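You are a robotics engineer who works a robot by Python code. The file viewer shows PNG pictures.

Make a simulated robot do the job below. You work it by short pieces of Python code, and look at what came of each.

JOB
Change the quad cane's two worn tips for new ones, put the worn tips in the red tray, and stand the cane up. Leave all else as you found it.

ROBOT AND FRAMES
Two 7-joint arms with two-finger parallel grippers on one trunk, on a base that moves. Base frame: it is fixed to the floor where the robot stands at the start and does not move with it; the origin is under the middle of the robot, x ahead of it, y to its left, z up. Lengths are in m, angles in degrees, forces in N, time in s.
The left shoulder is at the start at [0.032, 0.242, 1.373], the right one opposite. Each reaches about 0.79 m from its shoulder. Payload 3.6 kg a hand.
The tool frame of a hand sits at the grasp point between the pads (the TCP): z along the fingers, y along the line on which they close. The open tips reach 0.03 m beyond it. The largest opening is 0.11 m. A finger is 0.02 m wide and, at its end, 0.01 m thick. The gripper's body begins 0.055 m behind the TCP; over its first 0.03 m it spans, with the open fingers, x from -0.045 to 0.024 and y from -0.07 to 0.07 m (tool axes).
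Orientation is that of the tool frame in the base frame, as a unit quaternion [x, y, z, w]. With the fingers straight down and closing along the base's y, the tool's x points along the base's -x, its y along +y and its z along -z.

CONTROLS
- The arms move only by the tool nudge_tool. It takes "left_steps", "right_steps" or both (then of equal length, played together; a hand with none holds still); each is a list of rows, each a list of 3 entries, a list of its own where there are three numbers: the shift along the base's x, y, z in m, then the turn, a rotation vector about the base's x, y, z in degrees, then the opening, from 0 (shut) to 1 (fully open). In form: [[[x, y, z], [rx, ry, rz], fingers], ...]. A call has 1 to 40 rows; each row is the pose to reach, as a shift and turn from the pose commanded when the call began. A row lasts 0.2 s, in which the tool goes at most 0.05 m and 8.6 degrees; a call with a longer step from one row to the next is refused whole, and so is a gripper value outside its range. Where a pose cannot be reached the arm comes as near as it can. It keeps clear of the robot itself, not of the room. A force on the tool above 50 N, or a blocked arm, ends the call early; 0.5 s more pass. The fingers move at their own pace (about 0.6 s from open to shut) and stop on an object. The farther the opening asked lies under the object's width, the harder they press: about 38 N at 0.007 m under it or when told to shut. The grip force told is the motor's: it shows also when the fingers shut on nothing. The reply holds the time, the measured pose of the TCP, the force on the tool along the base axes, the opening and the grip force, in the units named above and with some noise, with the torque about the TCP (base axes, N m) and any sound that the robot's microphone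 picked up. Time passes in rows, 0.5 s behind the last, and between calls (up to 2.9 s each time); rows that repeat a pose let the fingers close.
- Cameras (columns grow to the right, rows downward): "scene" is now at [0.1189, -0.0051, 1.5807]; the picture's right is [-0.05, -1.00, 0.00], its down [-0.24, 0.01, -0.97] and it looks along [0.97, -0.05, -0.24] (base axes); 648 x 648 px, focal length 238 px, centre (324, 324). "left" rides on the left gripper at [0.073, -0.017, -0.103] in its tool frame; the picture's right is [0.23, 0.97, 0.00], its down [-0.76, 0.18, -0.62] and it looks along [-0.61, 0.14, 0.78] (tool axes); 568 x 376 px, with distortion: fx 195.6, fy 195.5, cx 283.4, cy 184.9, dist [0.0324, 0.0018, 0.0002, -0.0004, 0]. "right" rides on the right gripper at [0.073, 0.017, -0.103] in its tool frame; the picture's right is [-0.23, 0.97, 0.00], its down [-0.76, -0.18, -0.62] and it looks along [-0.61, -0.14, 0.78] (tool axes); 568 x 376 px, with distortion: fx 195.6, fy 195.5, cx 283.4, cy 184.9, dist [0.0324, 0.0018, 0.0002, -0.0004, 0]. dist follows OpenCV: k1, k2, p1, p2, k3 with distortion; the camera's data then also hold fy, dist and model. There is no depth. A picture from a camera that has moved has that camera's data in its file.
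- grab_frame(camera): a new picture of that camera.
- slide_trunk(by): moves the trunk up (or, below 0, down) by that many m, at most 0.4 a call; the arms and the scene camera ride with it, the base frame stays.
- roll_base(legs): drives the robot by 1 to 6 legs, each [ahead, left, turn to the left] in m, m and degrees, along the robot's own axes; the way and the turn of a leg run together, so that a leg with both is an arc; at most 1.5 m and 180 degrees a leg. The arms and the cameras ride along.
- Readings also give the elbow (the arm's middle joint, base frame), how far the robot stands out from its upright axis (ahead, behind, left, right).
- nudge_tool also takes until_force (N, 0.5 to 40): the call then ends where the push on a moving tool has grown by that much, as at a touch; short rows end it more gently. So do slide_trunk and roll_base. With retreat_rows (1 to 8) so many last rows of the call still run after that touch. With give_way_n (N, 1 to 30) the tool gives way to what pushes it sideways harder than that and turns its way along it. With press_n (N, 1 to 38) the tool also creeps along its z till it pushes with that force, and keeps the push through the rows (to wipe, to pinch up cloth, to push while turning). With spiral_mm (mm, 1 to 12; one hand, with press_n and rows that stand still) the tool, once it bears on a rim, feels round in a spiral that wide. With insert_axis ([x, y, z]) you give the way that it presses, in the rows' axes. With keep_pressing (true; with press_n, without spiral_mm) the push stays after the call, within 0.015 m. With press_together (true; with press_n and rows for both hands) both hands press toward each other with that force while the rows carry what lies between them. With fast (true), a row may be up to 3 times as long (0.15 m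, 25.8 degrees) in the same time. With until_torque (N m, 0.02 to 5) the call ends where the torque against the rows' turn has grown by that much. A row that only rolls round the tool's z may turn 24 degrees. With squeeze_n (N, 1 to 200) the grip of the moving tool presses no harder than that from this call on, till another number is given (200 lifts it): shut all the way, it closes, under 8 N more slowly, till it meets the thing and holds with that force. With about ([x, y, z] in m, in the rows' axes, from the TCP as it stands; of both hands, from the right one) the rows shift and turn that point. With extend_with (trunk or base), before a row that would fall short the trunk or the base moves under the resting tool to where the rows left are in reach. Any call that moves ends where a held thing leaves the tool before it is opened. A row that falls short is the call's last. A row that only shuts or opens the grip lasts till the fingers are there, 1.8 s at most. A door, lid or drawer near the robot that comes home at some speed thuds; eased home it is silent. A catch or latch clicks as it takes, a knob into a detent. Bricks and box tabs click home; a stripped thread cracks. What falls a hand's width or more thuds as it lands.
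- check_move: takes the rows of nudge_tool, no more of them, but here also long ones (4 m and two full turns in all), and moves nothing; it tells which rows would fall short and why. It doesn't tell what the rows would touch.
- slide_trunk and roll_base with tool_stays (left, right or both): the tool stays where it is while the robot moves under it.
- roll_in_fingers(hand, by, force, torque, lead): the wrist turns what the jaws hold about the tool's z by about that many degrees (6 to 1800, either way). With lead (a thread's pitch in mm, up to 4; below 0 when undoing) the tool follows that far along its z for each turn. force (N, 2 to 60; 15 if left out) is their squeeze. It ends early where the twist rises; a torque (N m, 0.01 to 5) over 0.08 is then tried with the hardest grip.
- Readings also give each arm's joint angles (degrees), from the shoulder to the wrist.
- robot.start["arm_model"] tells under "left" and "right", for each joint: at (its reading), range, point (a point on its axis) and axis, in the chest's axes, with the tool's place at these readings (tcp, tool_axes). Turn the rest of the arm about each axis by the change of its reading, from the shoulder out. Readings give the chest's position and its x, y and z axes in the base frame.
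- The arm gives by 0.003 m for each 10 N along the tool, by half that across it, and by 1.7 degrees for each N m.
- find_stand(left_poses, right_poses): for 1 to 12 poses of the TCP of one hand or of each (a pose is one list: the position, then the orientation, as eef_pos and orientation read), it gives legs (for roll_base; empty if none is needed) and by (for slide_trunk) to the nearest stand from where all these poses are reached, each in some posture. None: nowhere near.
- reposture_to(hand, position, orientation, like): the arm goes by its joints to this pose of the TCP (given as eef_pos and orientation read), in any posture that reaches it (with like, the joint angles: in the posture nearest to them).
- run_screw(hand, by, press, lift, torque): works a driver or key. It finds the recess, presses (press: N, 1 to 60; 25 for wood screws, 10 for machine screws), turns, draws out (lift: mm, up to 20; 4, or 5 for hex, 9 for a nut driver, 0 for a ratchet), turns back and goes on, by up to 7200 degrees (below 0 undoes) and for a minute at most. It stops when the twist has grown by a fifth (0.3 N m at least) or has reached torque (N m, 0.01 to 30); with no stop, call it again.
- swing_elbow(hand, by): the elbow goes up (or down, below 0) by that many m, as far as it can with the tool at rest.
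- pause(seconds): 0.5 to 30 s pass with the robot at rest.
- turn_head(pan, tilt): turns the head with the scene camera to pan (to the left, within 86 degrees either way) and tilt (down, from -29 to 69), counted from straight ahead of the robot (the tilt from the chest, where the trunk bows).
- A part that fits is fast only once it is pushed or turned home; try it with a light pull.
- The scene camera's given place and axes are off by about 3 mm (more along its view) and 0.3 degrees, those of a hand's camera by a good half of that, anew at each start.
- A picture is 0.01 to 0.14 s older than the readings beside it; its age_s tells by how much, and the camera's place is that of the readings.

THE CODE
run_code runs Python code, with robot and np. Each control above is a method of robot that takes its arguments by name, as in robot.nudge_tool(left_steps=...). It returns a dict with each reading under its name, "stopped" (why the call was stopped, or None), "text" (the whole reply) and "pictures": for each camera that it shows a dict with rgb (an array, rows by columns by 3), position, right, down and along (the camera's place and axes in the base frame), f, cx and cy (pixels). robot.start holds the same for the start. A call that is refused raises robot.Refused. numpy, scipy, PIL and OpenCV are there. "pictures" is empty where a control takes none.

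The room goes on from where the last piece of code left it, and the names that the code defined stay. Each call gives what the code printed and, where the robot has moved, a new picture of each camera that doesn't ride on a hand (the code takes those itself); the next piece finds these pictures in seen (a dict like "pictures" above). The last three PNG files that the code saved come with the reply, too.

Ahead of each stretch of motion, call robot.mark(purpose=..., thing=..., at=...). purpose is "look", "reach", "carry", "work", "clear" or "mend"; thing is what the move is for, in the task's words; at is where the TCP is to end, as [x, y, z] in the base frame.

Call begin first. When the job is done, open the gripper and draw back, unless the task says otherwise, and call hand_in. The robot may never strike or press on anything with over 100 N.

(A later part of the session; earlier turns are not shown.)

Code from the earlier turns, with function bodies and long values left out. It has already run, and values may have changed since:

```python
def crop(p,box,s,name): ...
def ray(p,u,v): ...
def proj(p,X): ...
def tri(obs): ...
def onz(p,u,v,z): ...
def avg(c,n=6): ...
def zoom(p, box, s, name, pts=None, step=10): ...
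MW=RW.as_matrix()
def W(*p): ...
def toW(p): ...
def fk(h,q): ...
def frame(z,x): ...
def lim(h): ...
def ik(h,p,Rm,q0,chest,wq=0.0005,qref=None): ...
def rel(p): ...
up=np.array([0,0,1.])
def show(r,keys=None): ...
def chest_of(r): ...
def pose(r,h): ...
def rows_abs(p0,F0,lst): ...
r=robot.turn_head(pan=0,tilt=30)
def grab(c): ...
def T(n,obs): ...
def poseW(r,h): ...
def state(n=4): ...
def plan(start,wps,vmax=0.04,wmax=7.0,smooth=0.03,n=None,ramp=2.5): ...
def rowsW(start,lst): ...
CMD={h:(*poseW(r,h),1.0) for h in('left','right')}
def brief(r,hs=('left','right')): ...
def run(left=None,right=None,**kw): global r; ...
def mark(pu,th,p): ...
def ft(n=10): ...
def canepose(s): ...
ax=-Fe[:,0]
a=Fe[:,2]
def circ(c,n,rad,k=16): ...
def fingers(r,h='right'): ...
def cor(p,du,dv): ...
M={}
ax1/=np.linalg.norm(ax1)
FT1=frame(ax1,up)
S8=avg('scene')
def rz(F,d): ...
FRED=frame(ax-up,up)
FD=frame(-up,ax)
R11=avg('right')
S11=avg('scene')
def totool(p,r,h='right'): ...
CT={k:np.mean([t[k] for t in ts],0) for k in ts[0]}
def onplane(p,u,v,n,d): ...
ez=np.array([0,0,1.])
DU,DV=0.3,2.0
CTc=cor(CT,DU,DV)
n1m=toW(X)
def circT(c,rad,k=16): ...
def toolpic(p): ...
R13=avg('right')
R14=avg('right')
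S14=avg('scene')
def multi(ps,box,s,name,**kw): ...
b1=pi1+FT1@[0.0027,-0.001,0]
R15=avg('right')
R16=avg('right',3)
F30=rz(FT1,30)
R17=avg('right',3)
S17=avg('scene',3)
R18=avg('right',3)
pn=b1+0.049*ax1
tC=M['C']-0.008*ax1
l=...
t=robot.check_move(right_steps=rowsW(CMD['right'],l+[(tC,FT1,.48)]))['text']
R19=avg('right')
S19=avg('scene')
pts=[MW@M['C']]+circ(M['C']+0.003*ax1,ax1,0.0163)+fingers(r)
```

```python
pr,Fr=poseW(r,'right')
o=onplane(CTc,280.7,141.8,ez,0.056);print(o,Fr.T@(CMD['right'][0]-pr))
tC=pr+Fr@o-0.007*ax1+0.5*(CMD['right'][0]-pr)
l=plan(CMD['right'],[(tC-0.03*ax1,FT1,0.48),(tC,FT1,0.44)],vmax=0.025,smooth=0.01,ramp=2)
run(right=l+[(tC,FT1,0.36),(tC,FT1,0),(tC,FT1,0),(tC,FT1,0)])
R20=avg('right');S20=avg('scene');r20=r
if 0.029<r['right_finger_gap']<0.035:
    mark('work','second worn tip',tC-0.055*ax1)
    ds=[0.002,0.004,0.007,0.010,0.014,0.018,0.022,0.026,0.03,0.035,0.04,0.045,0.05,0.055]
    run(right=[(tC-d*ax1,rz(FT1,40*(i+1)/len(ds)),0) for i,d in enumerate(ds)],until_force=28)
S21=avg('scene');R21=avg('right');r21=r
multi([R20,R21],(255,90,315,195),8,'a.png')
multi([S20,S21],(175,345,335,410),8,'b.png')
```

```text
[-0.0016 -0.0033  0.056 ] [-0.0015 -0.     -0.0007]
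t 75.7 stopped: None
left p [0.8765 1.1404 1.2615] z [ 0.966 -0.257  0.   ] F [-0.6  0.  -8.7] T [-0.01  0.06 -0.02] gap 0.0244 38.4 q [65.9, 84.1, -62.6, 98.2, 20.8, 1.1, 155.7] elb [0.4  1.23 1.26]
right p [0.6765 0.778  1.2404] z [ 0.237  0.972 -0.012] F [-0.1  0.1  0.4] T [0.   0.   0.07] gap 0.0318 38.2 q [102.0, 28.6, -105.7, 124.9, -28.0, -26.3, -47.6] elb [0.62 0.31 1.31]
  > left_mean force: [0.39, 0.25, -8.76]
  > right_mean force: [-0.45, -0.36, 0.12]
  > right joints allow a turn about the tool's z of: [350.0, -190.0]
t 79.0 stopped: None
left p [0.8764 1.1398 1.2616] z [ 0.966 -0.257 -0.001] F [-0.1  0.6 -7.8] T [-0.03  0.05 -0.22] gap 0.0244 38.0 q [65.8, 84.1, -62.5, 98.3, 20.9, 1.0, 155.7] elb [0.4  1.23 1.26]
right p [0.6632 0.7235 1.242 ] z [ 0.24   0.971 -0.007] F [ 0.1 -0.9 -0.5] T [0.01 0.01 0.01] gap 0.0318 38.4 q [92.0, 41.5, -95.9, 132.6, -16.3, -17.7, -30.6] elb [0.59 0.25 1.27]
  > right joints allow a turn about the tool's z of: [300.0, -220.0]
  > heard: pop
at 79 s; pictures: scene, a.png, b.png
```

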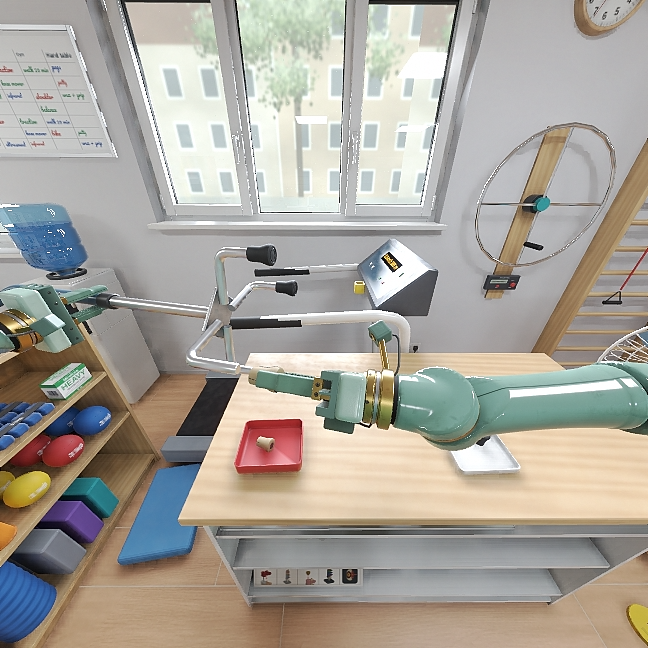

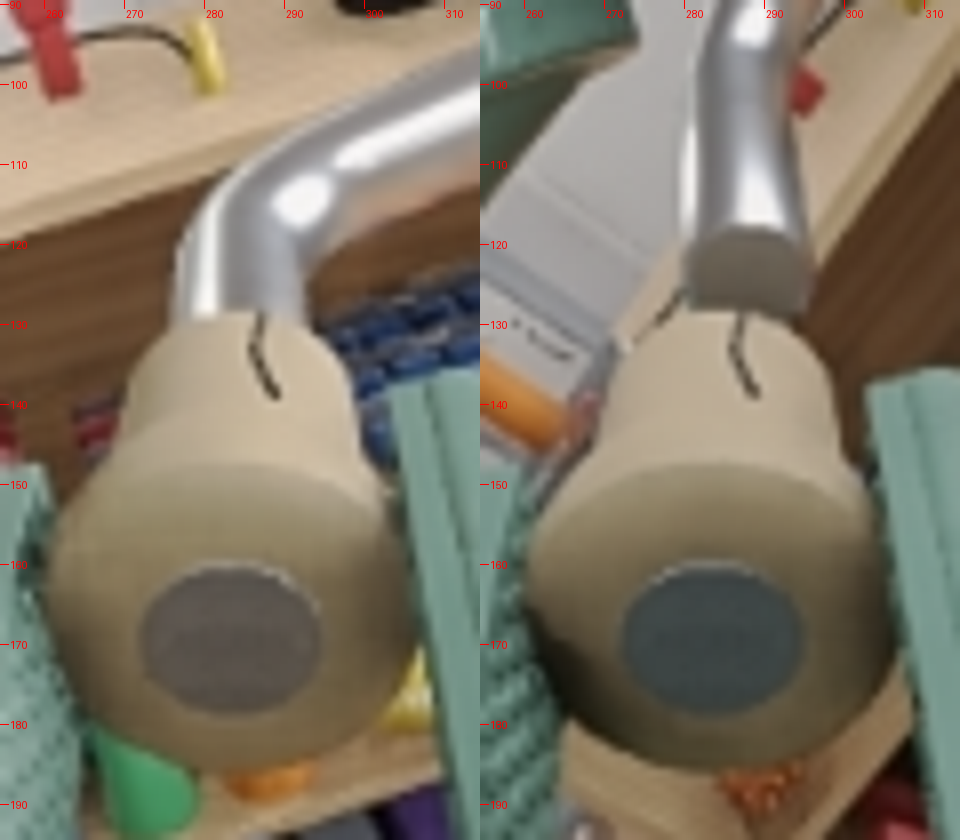

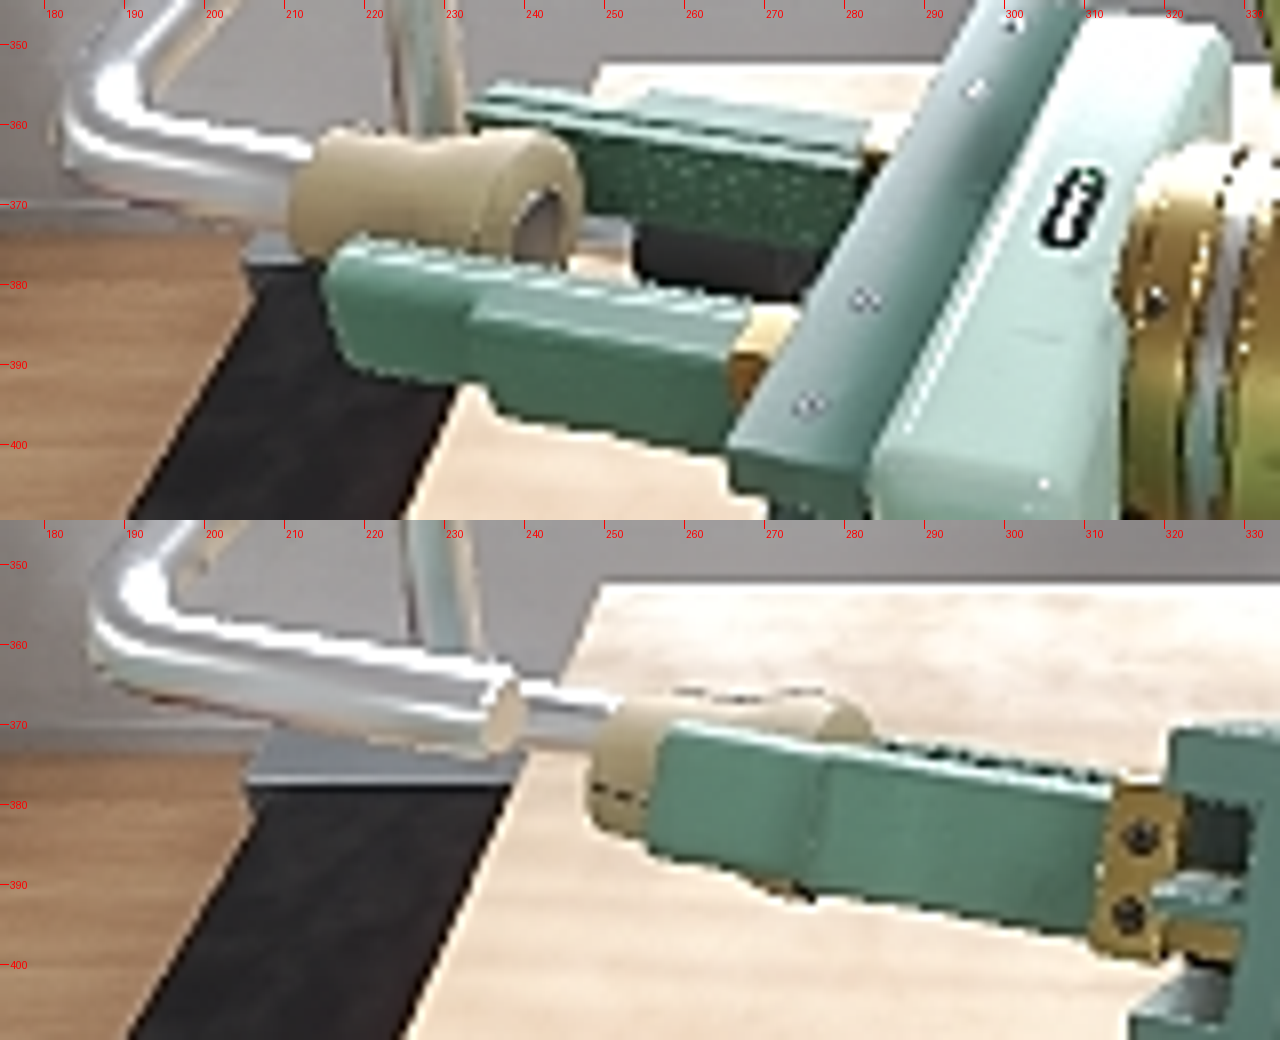

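```python
print('first tip',[toW(onz(cor(S21,-2.5,-.8),*uv,0.878)).round(3) for uv in((258,441),(272,445))])
n2=np.array([0.8273,0.2584,0.9003])+(n1m-np.array([0.7955,0.3206,0.9013]));n2[2]=n1m[2];print(n2)
red2=np.array([0.825,0.757,0.909])
l=plan(CMD['right'],[((0.69,0.645,1.15),rz(frame(ax-0.45*up,up),18),0),((0.79,0.66,1.0),FRED,0),((0.82,0.735,0.945),FRED,0),(red2,FRED,0)],vmax=0.04,smooth=0.025)
t=robot.check_move(right_steps=rowsW(CMD['right'],l+[((0.80,0.62,1.0),frame(0.8*ax-up,up),0.48),(n2+[0,0,.06],FD,.5),(n2+[0,0,.008],FD,.5)]))['text'];print(t)
if t.startswith('every row'):
    mark('carry','second worn tip to the red tray',red2)
    run(right=l)
R22=avg('right',2);zoom(R22,(100,0,468,260),3,'a.png',step=20)
```

```text
first tip [array([0.821, 0.844, 0.878]), array([0.81 , 0.805, 0.878])]
[0.8247 0.2537 0.9051]
every row is in reach
t 82.7 stopped: None
left p [0.8767 1.1404 1.2616] z [ 0.968 -0.249 -0.   ] F [ 0.1  0.9 -8.2] T [-0.08  0.03  0.2 ] gap 0.0244 37.8 q [65.7, 84.1, -62.3, 98.3, 21.0, 0.7, 155.8] elb [0.4  1.23 1.26]
right p [0.825  0.7569 0.908 ] z [ 0.183  0.681 -0.709] F [-0.5 -0.2 -0.4] T [-0.02  0.01  0.  ] gap 0.0318 38.5 q [84.5, 3.7, -125.5, 63.3, -37.4, 16.6, -63.1] elb [0.64 0.44 1.21]
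  > right joints allow a turn about the tool's z of: [290.0, -120.0]
at 83 s; pictures: scene, a.png
```

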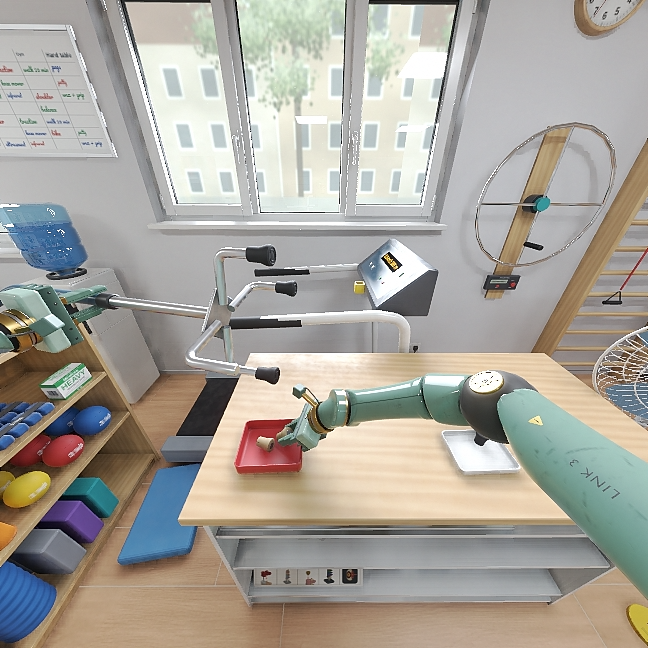

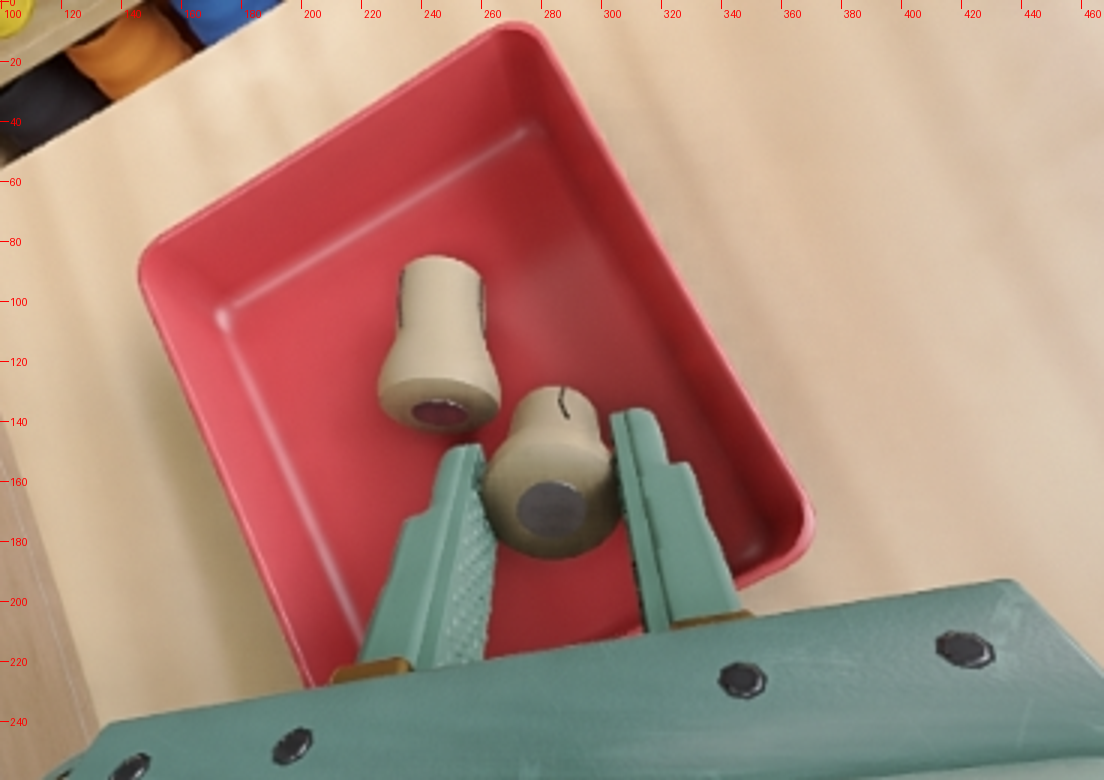

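```python
mark('clear','second worn tip',red2)
run(right=[(red2,FRED,0.42),(red2,FRED,0.42)])
l=plan(CMD['right'],[((0.815,0.715,0.97),FRED,0.45),((0.81,0.58,1.0),frame(0.8*ax-up,up),0.46),(n2+[0,0.02,0.085],FD,0.46),(n2+[0,0,0.05],FD,0.46)],vmax=0.042,smooth=0.025)
t=robot.check_move(right_steps=rowsW(CMD['right'],l+[(n2+[0,0,0.008],FD,.48)]))['text'];print(t)
if t.startswith('every row'):
    mark('reach','second new tip',n2+[0,0,0.008])
    run(right=l)
R23=avg('right');S23=avg('scene')
zoom(toolpic(R23),(200,80,380,220),7,'a.png',pts=[[0,0,0.051]]+circT([0,0,.054],0.0163))
```

```text
t 83.8 stopped: None
left p [0.8767 1.1405 1.2616] z [ 0.968 -0.249 -0.   ] F [ 1.   0.4 -7.5] T [-0.1   0.05  0.26] gap 0.0244 38.0 q [65.7, 84.1, -62.3, 98.2, 21.0, 0.8, 155.7] elb [0.4  1.23 1.26]
right p [0.8249 0.7566 0.908 ] z [ 0.181  0.679 -0.712] F [0.1 0.5 0.3] T [-0.02  0.02 -0.03] gap 0.0464 0.0 q [84.6, 3.7, -125.6, 63.3, -37.4, 16.6, -63.0] elb [0.64 0.44 1.21]
  > left_mean force: [0.02, 0.04, -8.53]
  > right_mean force: [-0.16, -0.06, -0.02]
  > right joints allow a turn about the tool's z of: [290.0, -120.0]
every row is in reach
t 87.4 stopped: None
left p [0.8755 1.1393 1.2595] z [ 0.965 -0.264 -0.003] F [-0.3  0.2 -9. ] T [-0.05  0.06 -0.04] gap 0.0244 37.8 q [65.5, 84.1, -62.4, 98.0, 20.6, 1.8, 155.4] elb [0.4  1.23 1.26]
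right p [0.8242 0.2536 0.9562] z [-0.003  0.002 -1.   ] F [ 0.5  0.  -0.5] T [-0.01  0.03 -0.03] gap 0.0495 0.1 q [97.3, 47.6, -124.9, 66.1, -93.5, 72.4, -81.9] elb [0.57 0.22 1.28]
  > right joints allow a turn about the tool's z of: [250.0, -90.0]
at 87 s; pictures: scene, a.png
```

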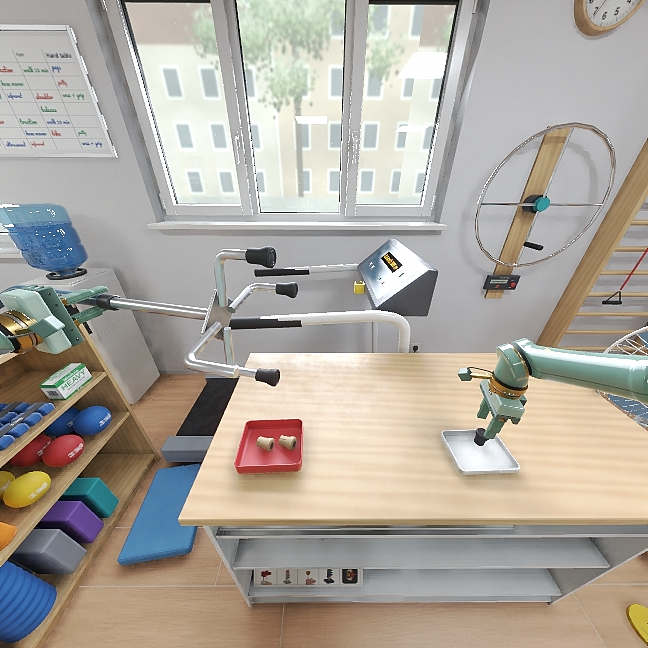

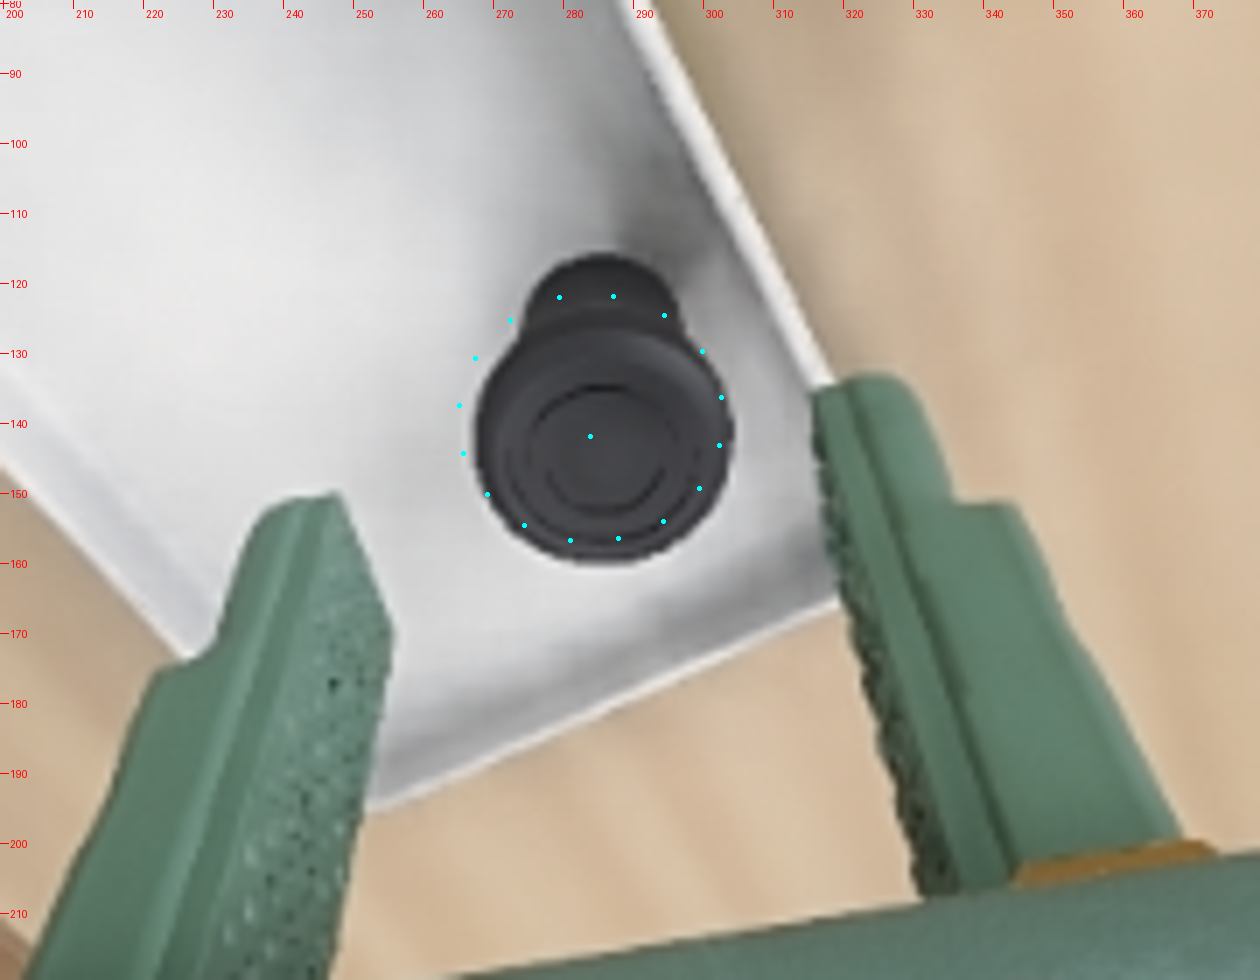

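```python
rim=toW(T('rim',[(cor(R11,DU,DV),223.5,130),(cor(S11,-2.7,-1),462,469.5)]))
rim2=toW(T('rim2',[(cor(R11,DU,DV),366,187),(cor(S14,-2.7,-1),491.5,429.5)]))
pr,Fr=poseW(r,'right')
o=onplane(CTc,285.7,144.2,ez,0.051);print(o)
g2=pr+Fr@o+[0,0,0.008]+0.7*(CMD['right'][0]-pr)
g2[2]=max(g2[2],min(0.917,(rim[2]+rim2[2])/2+0.033));print(g2)
run(right=plan(CMD['right'],[(g2+[0,0,0.028],FD,0.44),(g2,FD,0.40)],vmax=0.025,smooth=0.01,ramp=2)+[(g2,FD,0.35),(g2,FD,0),(g2,FD,0)])
R24=avg('right')
multi([R13,R24],(245,100,335,195),7,'a.png')
```

```text
rim [0.744  0.3412 0.8795] [array([-0. , -0.1]), array([0., 0.])]
rim2 [0.848  0.2069 0.8804] [array([0.4, 0.5]), array([-0.2,  0.2])]
[-0.0024  0.001   0.051 ]
[0.8248 0.2511 0.9129]
t 89.8 stopped: None
left p [0.8753 1.1402 1.2613] z [ 0.968 -0.25  -0.003] F [-0.9 -0.5 -8.7] T [0.02 0.06 0.01] gap 0.0244 37.7 q [65.0, 84.0, -61.6, 98.3, 21.1, 0.6, 155.6] elb [0.4  1.23 1.26]
right p [0.8249 0.2514 0.9143] z [ 0.001 -0.003 -1.   ] F [ 0.7  0.2 -0.1] T [-0.   -0.01 -0.02] gap 0.0316 37.7 q [90.5, 45.0, -123.1, 60.2, -91.6, 68.1, -83.4] elb [0.57 0.23 1.25]
  > left_mean force: [0.12, 0.02, -8.44]
  > right_mean force: [0.26, -0.07, 0.03]
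  > right joints allow a turn about the tool's z of: [250.0, -80.0]
at 90 s; pictures: scene, a.png
```

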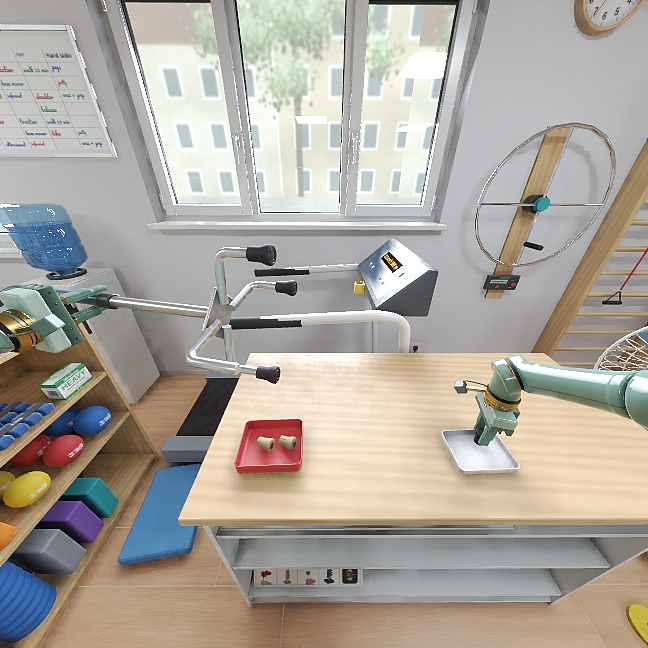

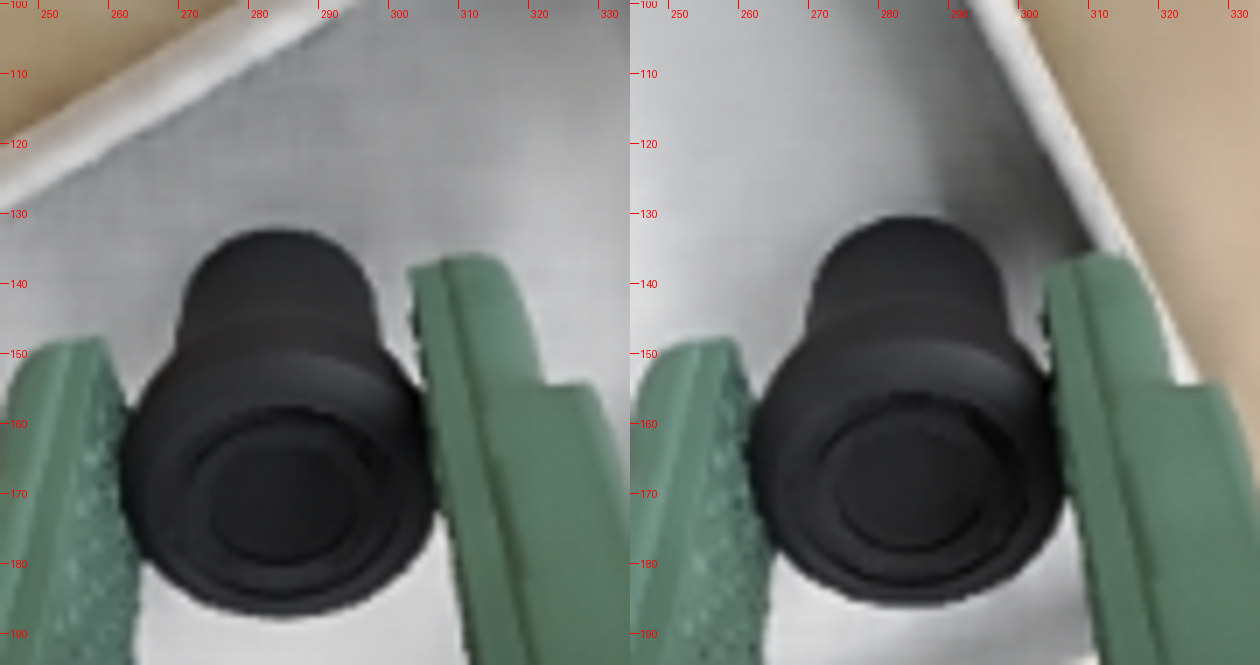

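```python
S24=avg('scene');r24=r
pi2=tC-0.052*ax1+FT1@[0.002,0.003,0]
l=plan(CMD['right'],[(g2+[0,0,0.06],FD,0),((0.74,0.45,1.12),frame(ax-0.9*up,up),0),(pi2-0.06*ax1,FT1,0),(pi2,FT1,0)],vmax=0.04,smooth=0.025,ramp=4)
t=robot.check_move(right_steps=rowsW(CMD['right'],l))['text'];print(t)
if t.startswith('every row'):
    mark('carry','second new tip to the bare leg',pi2)
    run(right=l)
Rs=[grab('right') for i in range(8)];print([round(float(np.abs(x['rgb'][100:135,270:300].astype(float)-Rs[0]['rgb'][100:135,270:300]).mean()),1) for x in Rs])
R25=avg('right');S25=avg('scene');r25=r
multi([R14,R25],(255,90,315,195),9,'a.png')
multi([S21,S23,S24,S25],(205,355,285,390),9,'b.png')
```

```text
every row is in reach
t 94.4 stopped: None
left p [0.8753 1.1385 1.2589] z [ 0.965 -0.261 -0.002] F [-0.5  0.6 -9.4] T [-0.04  0.   -0.2 ] gap 0.0244 38.6 q [66.0, 84.1, -62.8, 98.1, 20.7, 1.7, 155.6] elb [0.4  1.23 1.26]
right p [0.6672 0.7256 1.245 ] z [ 0.245  0.969 -0.016] F [ 0.2 -0.2 -1. ] T [ 0.01 -0.01 -0.03] gap 0.0316 38.4 q [103.3, 39.2, -107.2, 131.5, -35.1, -22.5, -44.0] elb [0.6  0.26 1.32]
  > right joints allow a turn about the tool's z of: [340.0, -180.0]
[0.0, 9.5, 1.3, 5.9, 1.6, 8.2, 3.4, 3.8]
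at 94 s; pictures: scene, a.png, b.png
```

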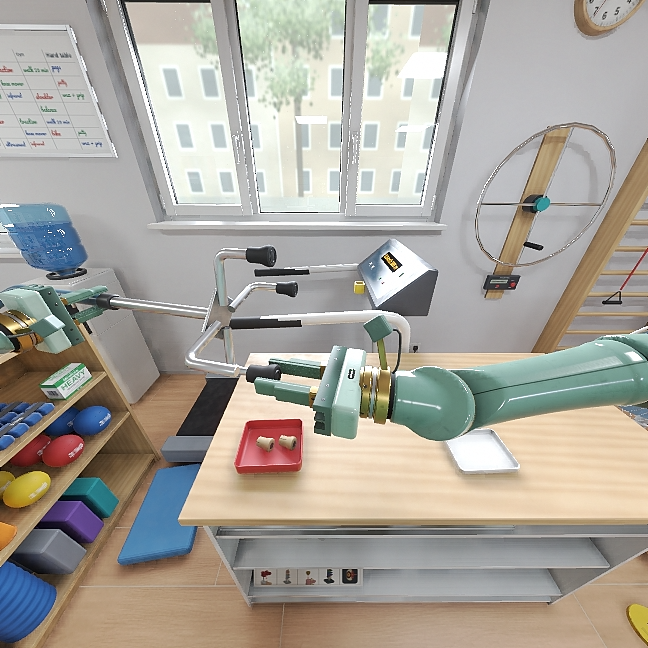

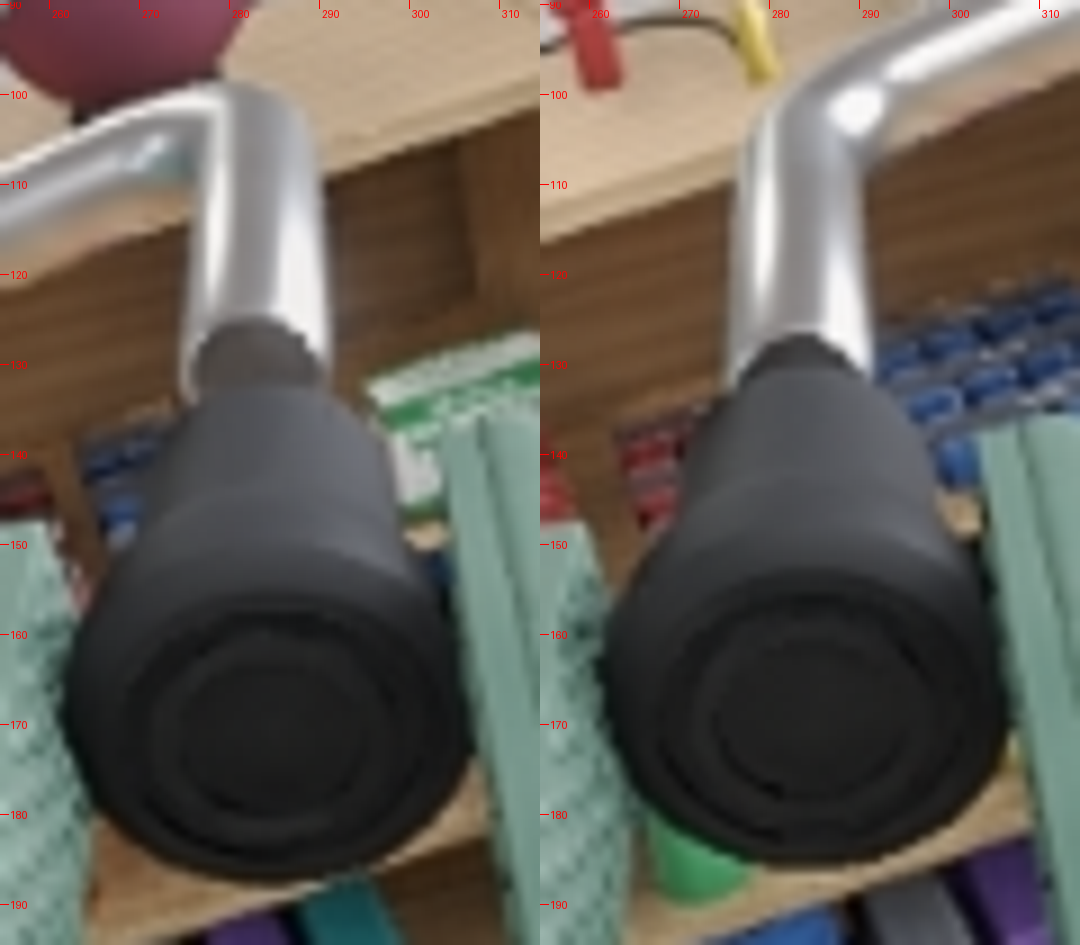

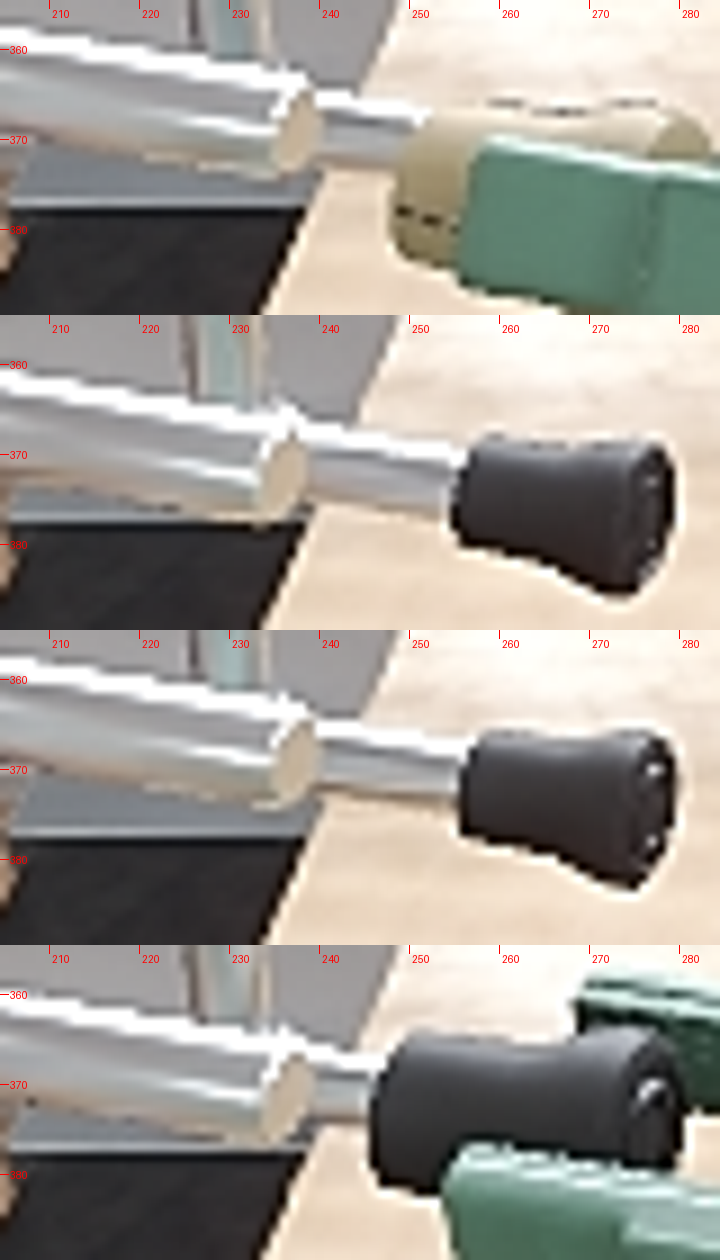

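```python
obsl=[]
for dt in(0.5,0.6,0.5,0.7,0.5,0.6):
    r=robot.pause(seconds=dt);q=grab('right');s=grab('scene');obsl.append((r,q,s))
    p,F=poseW(r,'left');print(r['time_s'],p,F[:,2].round(3),toW(r['left_torque']).round(2),q['age_s'],poseW(r,'right')[0])
multi([o[1] for o in obsl],(268,110,300,150),7,'a.png')
multi([o[2] for o in obsl],(222,355,257,392),6,'b.png')
```

```text
94.9 [0.8756 1.1399 1.2595] [ 0.967 -0.255 -0.001] [-0.07  0.1   0.3 ] 0.029 [0.6671 0.7256 1.2451]
95.5 [0.875  1.1406 1.2594] [ 0.965 -0.261 -0.003] [-0.07  0.02 -0.27] 0.027 [0.6671 0.7254 1.2451]
96.0 [0.8752 1.1412 1.2608] [ 0.967 -0.255 -0.002] [-0.05  0.09  0.25] 0.036 [0.6671 0.7254 1.2451]
96.7 [0.8745 1.1407 1.2613] [ 0.966 -0.258 -0.002] [-0.07  0.06  0.15] 0.035 [0.6671 0.7254 1.2451]
97.2 [0.8763 1.1403 1.2612] [ 0.968 -0.252 -0.002] [-0.08  0.09  0.05] 0.044 [0.667  0.7256 1.2451]
97.8 [0.8757 1.1394 1.2602] [ 0.966 -0.259 -0.004] [-0.06  0.08  0.13] 0.042 [0.6671 0.7254 1.2451]
at 98 s; pictures: scene, a.png, b.png
```

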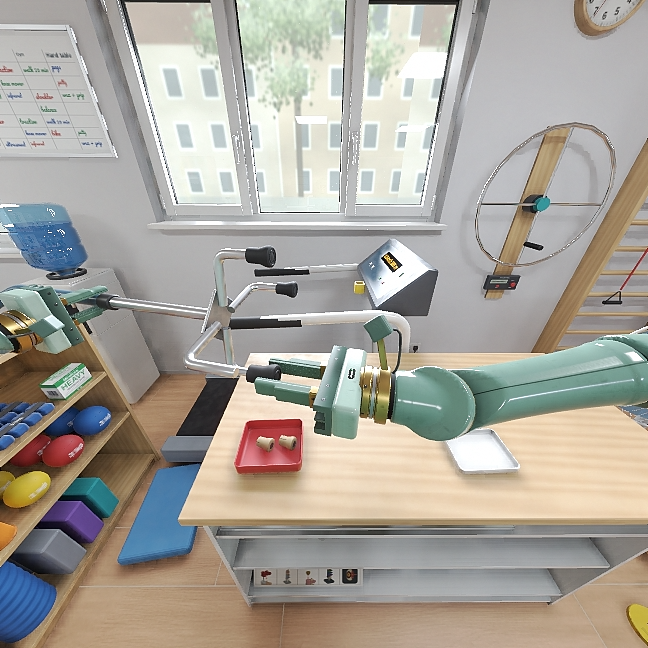

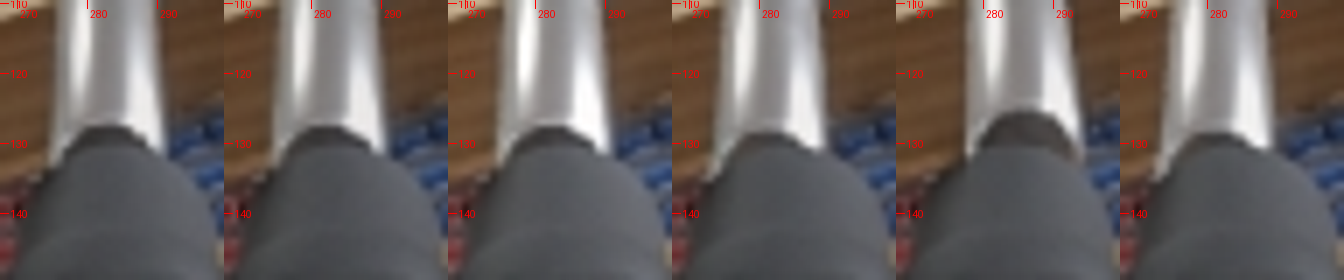

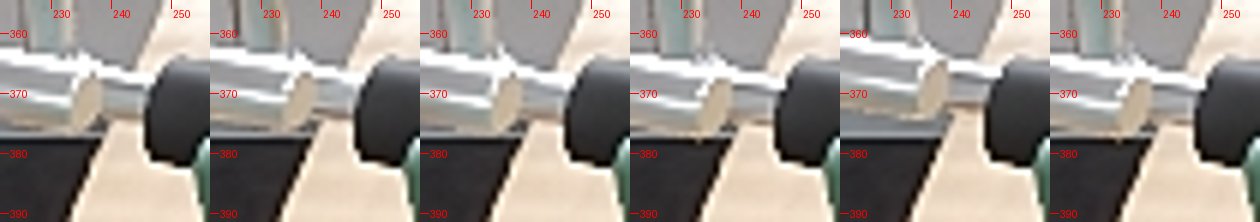

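```python
pr,Fr=poseW(r,'right')
Rw=dict(CTc);Rw['position']=MW@(pr+Fr@CT['position'])
for k in('right','down','along'):Rw[k]=MW@Fr@CT[k]
mo_t=onplane(CTc,284.3,142.5,ez,0.049);print('mouth tool',mo_t)
Sc=cor(S25,-3,-0.8)
pts=circ(pr+Fr@mo_t,Fr[:,2],0.0115)+circ(pr+Fr@(mo_t-[0,0,0.036]),Fr[:,2],0.0162)+[MW@(pr+Fr@(mo_t+[0,0,d])) for d in np.arange(0,0.09,0.01)]
zoom(Sc,(190,350,290,395),13,'a.png',pts=pts)
leg=toW(T('leg',[(Rw,283.7,133.1),(Sc,236.8,370.2)]));print(Fr.T@(leg-pr), Fr.T@(CMD['right'][0]-pr))
print([onplane(CTc,283.7,133.1,ez,z) for z in(0.066,0.069,0.072)])
```

```text
mouth tool [0.0003 0.0004 0.049 ]
leg [0.6835 0.7932 1.2437] [array([-0.1,  0.2]), array([-0. , -0.2])]
[-0.0004 -0.0003  0.0698] [-0.0021  0.0001  0.0001]
[array([0.0014, 0.0002, 0.066 ]), array([ 0.0001, -0.0001,  0.069 ]), array([-0.0011, -0.0004,  0.072 ])]
at 98 s; pictures: a.png
```

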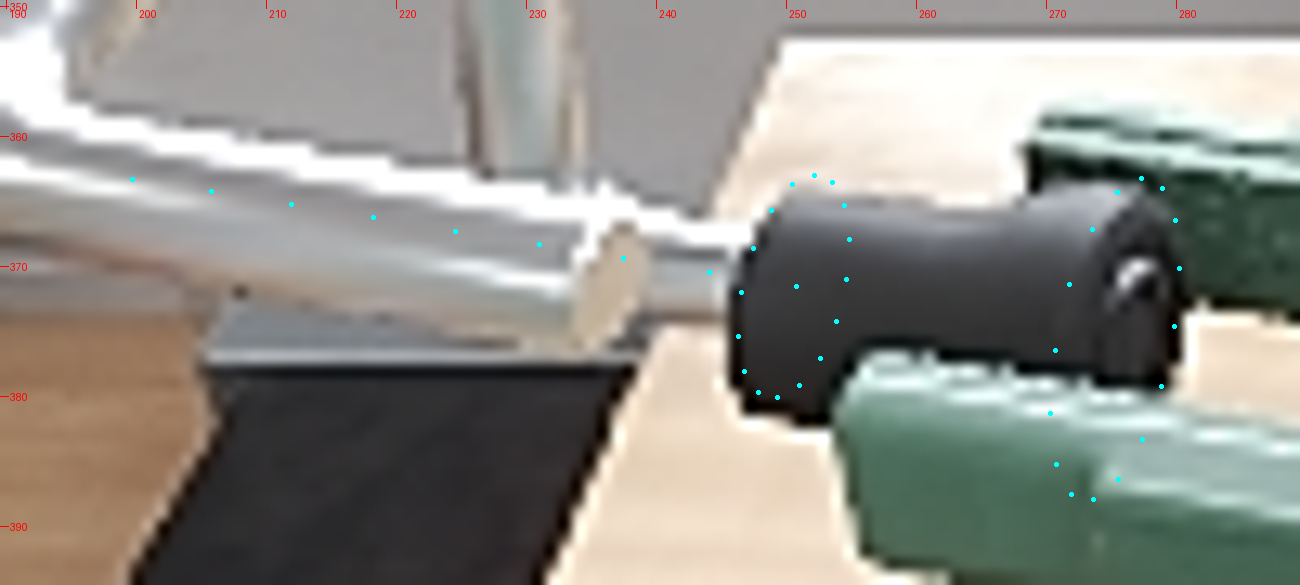

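```python
b2=pi2+FT1@[0.0012,-0.0003,0]
mark('work','second new tip onto the leg',b2+0.05*ax1)
run(right=[(b2+d*ax1,FT1,0) for d in(0.004,0.009,0.013,0.016,0.018,0.0195,0.0205,0.0215,0.0225,0.0235,0.0245,0.026,0.028)],until_force=5)
R26=avg('right');S26=avg('scene')
print('depth',FT1.T@(poseW(r,'right')[0]-b2))
multi([R15,R26],(255,90,315,195),8,'a.png')
multi([S25,S26],(180,345,290,395),10,'b.png')
```

```text
t 100.7 stopped: stopped in row 12 (right hand): the force on the tool changed by as much as was asked; the commanded pose now lies on the row's line, as far along as the tool got
left p [0.8771 1.1421 1.2609] z [ 0.967 -0.255 -0.002] F [-0.1  0.4 -8.4] T [-0.02  0.04 -0.22] gap 0.0244 38.6 q [67.6, 84.0, -64.3, 97.8, 20.5, 1.4, 156.0] elb [0.4  1.23 1.27]
right p [0.6718 0.7469 1.2437] z [ 0.242  0.97  -0.016] F [0.3 0.3 0.5] T [-0.02 -0.01  0.  ] gap 0.0316 37.6 q [103.9, 34.5, -107.3, 128.9, -32.0, -24.8, -44.4] elb [0.61 0.28 1.32]
  > right joints allow a turn about the tool's z of: [340.0, -180.0]
  > stopped in row 12 (right hand): the force on the tool changed by as much as was asked; the commanded pose now lies on the row's line, as far along as the tool got
depth [-0.0003 -0.0003  0.022 ]
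at 101 s; pictures: scene, a.png, b.png
```

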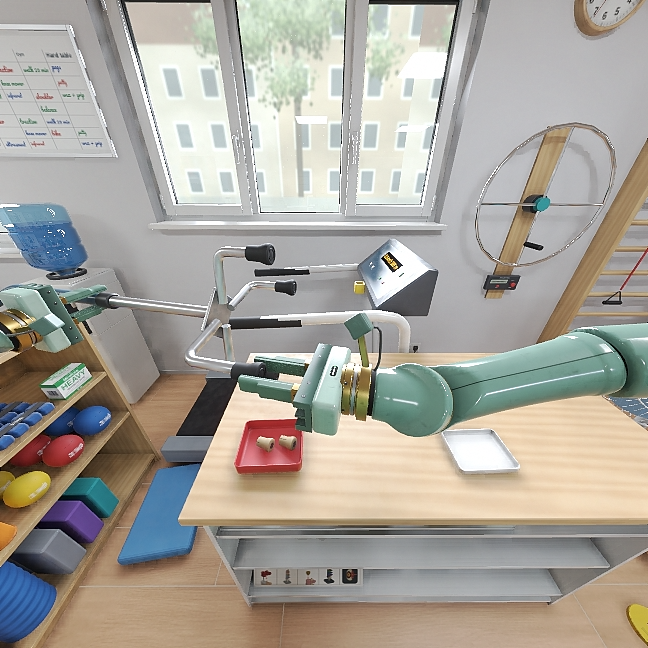

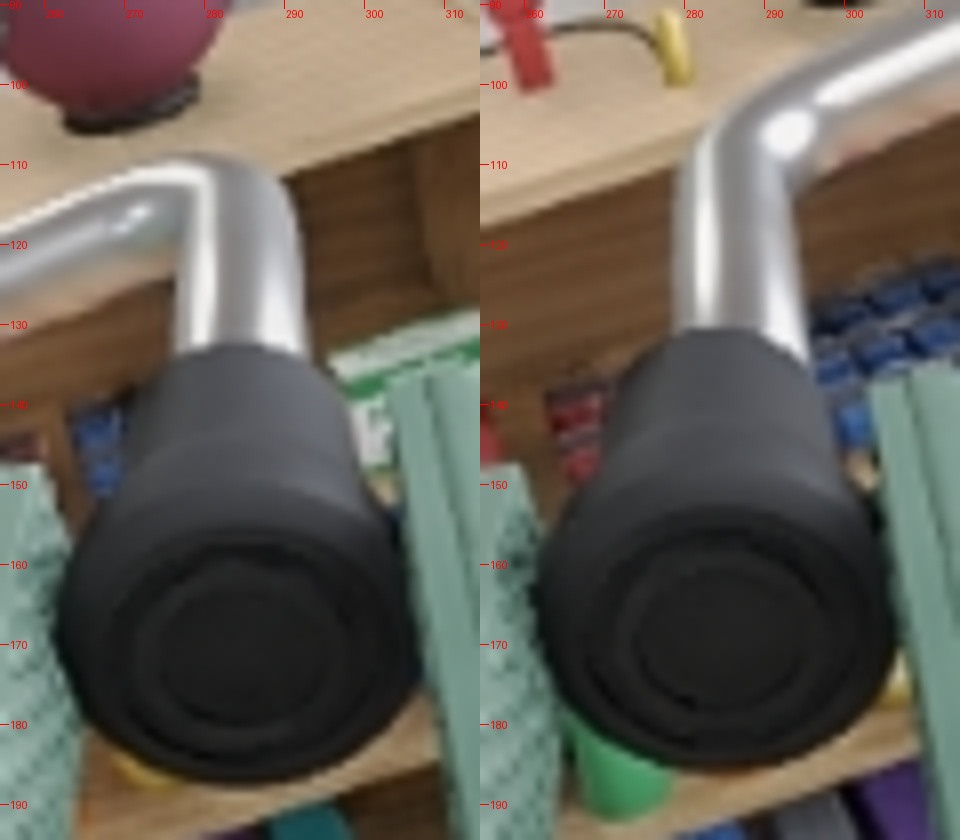

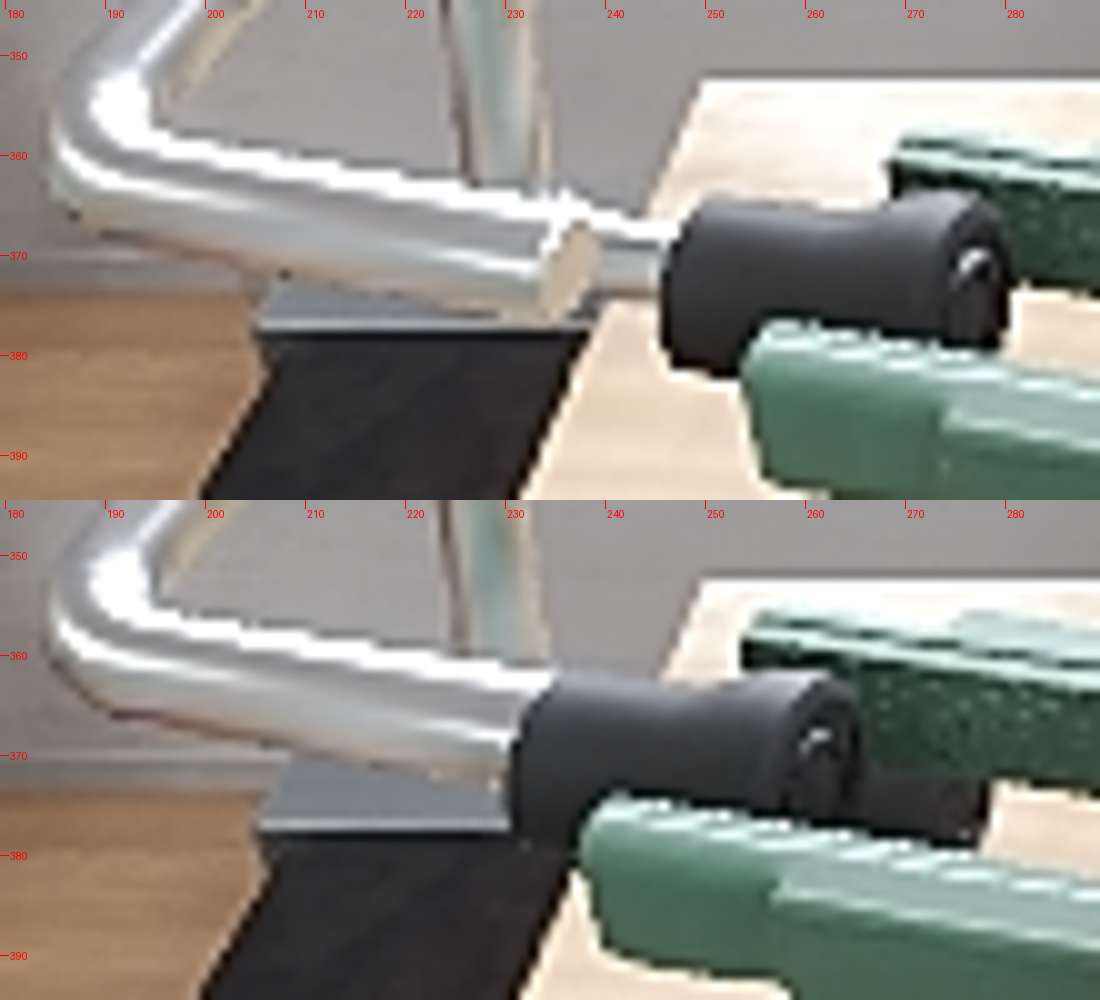

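```python
obsl=[]
for dt in(0.5,0.7):
    r=robot.pause(seconds=dt);q=avg('right',3);s=avg('scene',3);obsl.append((r,q,s))
    p,F=poseW(r,'left');print(r['time_s'],p,F[:,2].round(3),toW(r['left_torque']).round(2),poseW(r,'right')[0],FT1.T@toW(r['right_force']))
multi([R20]+[o[1] for o in obsl],(262,100,308,160),10,'a.png')
multi([S20]+[o[2] for o in obsl],(180,350,280,385),11,'b.png')
```

```text
101.2 [0.8762 1.141  1.2606] [ 0.965 -0.262  0.001] [-0.07  0.06 -0.09] [0.6718 0.7468 1.2437] [-0.2978 -0.7748  0.2846]
101.9 [0.876  1.1413 1.2604] [ 0.965 -0.262 -0.001] [-0.03  0.04 -0.27] [0.6717 0.7467 1.2437] [-0.1076  0.4096 -1.0003]
at 102 s; pictures: scene, a.png, b.png
```

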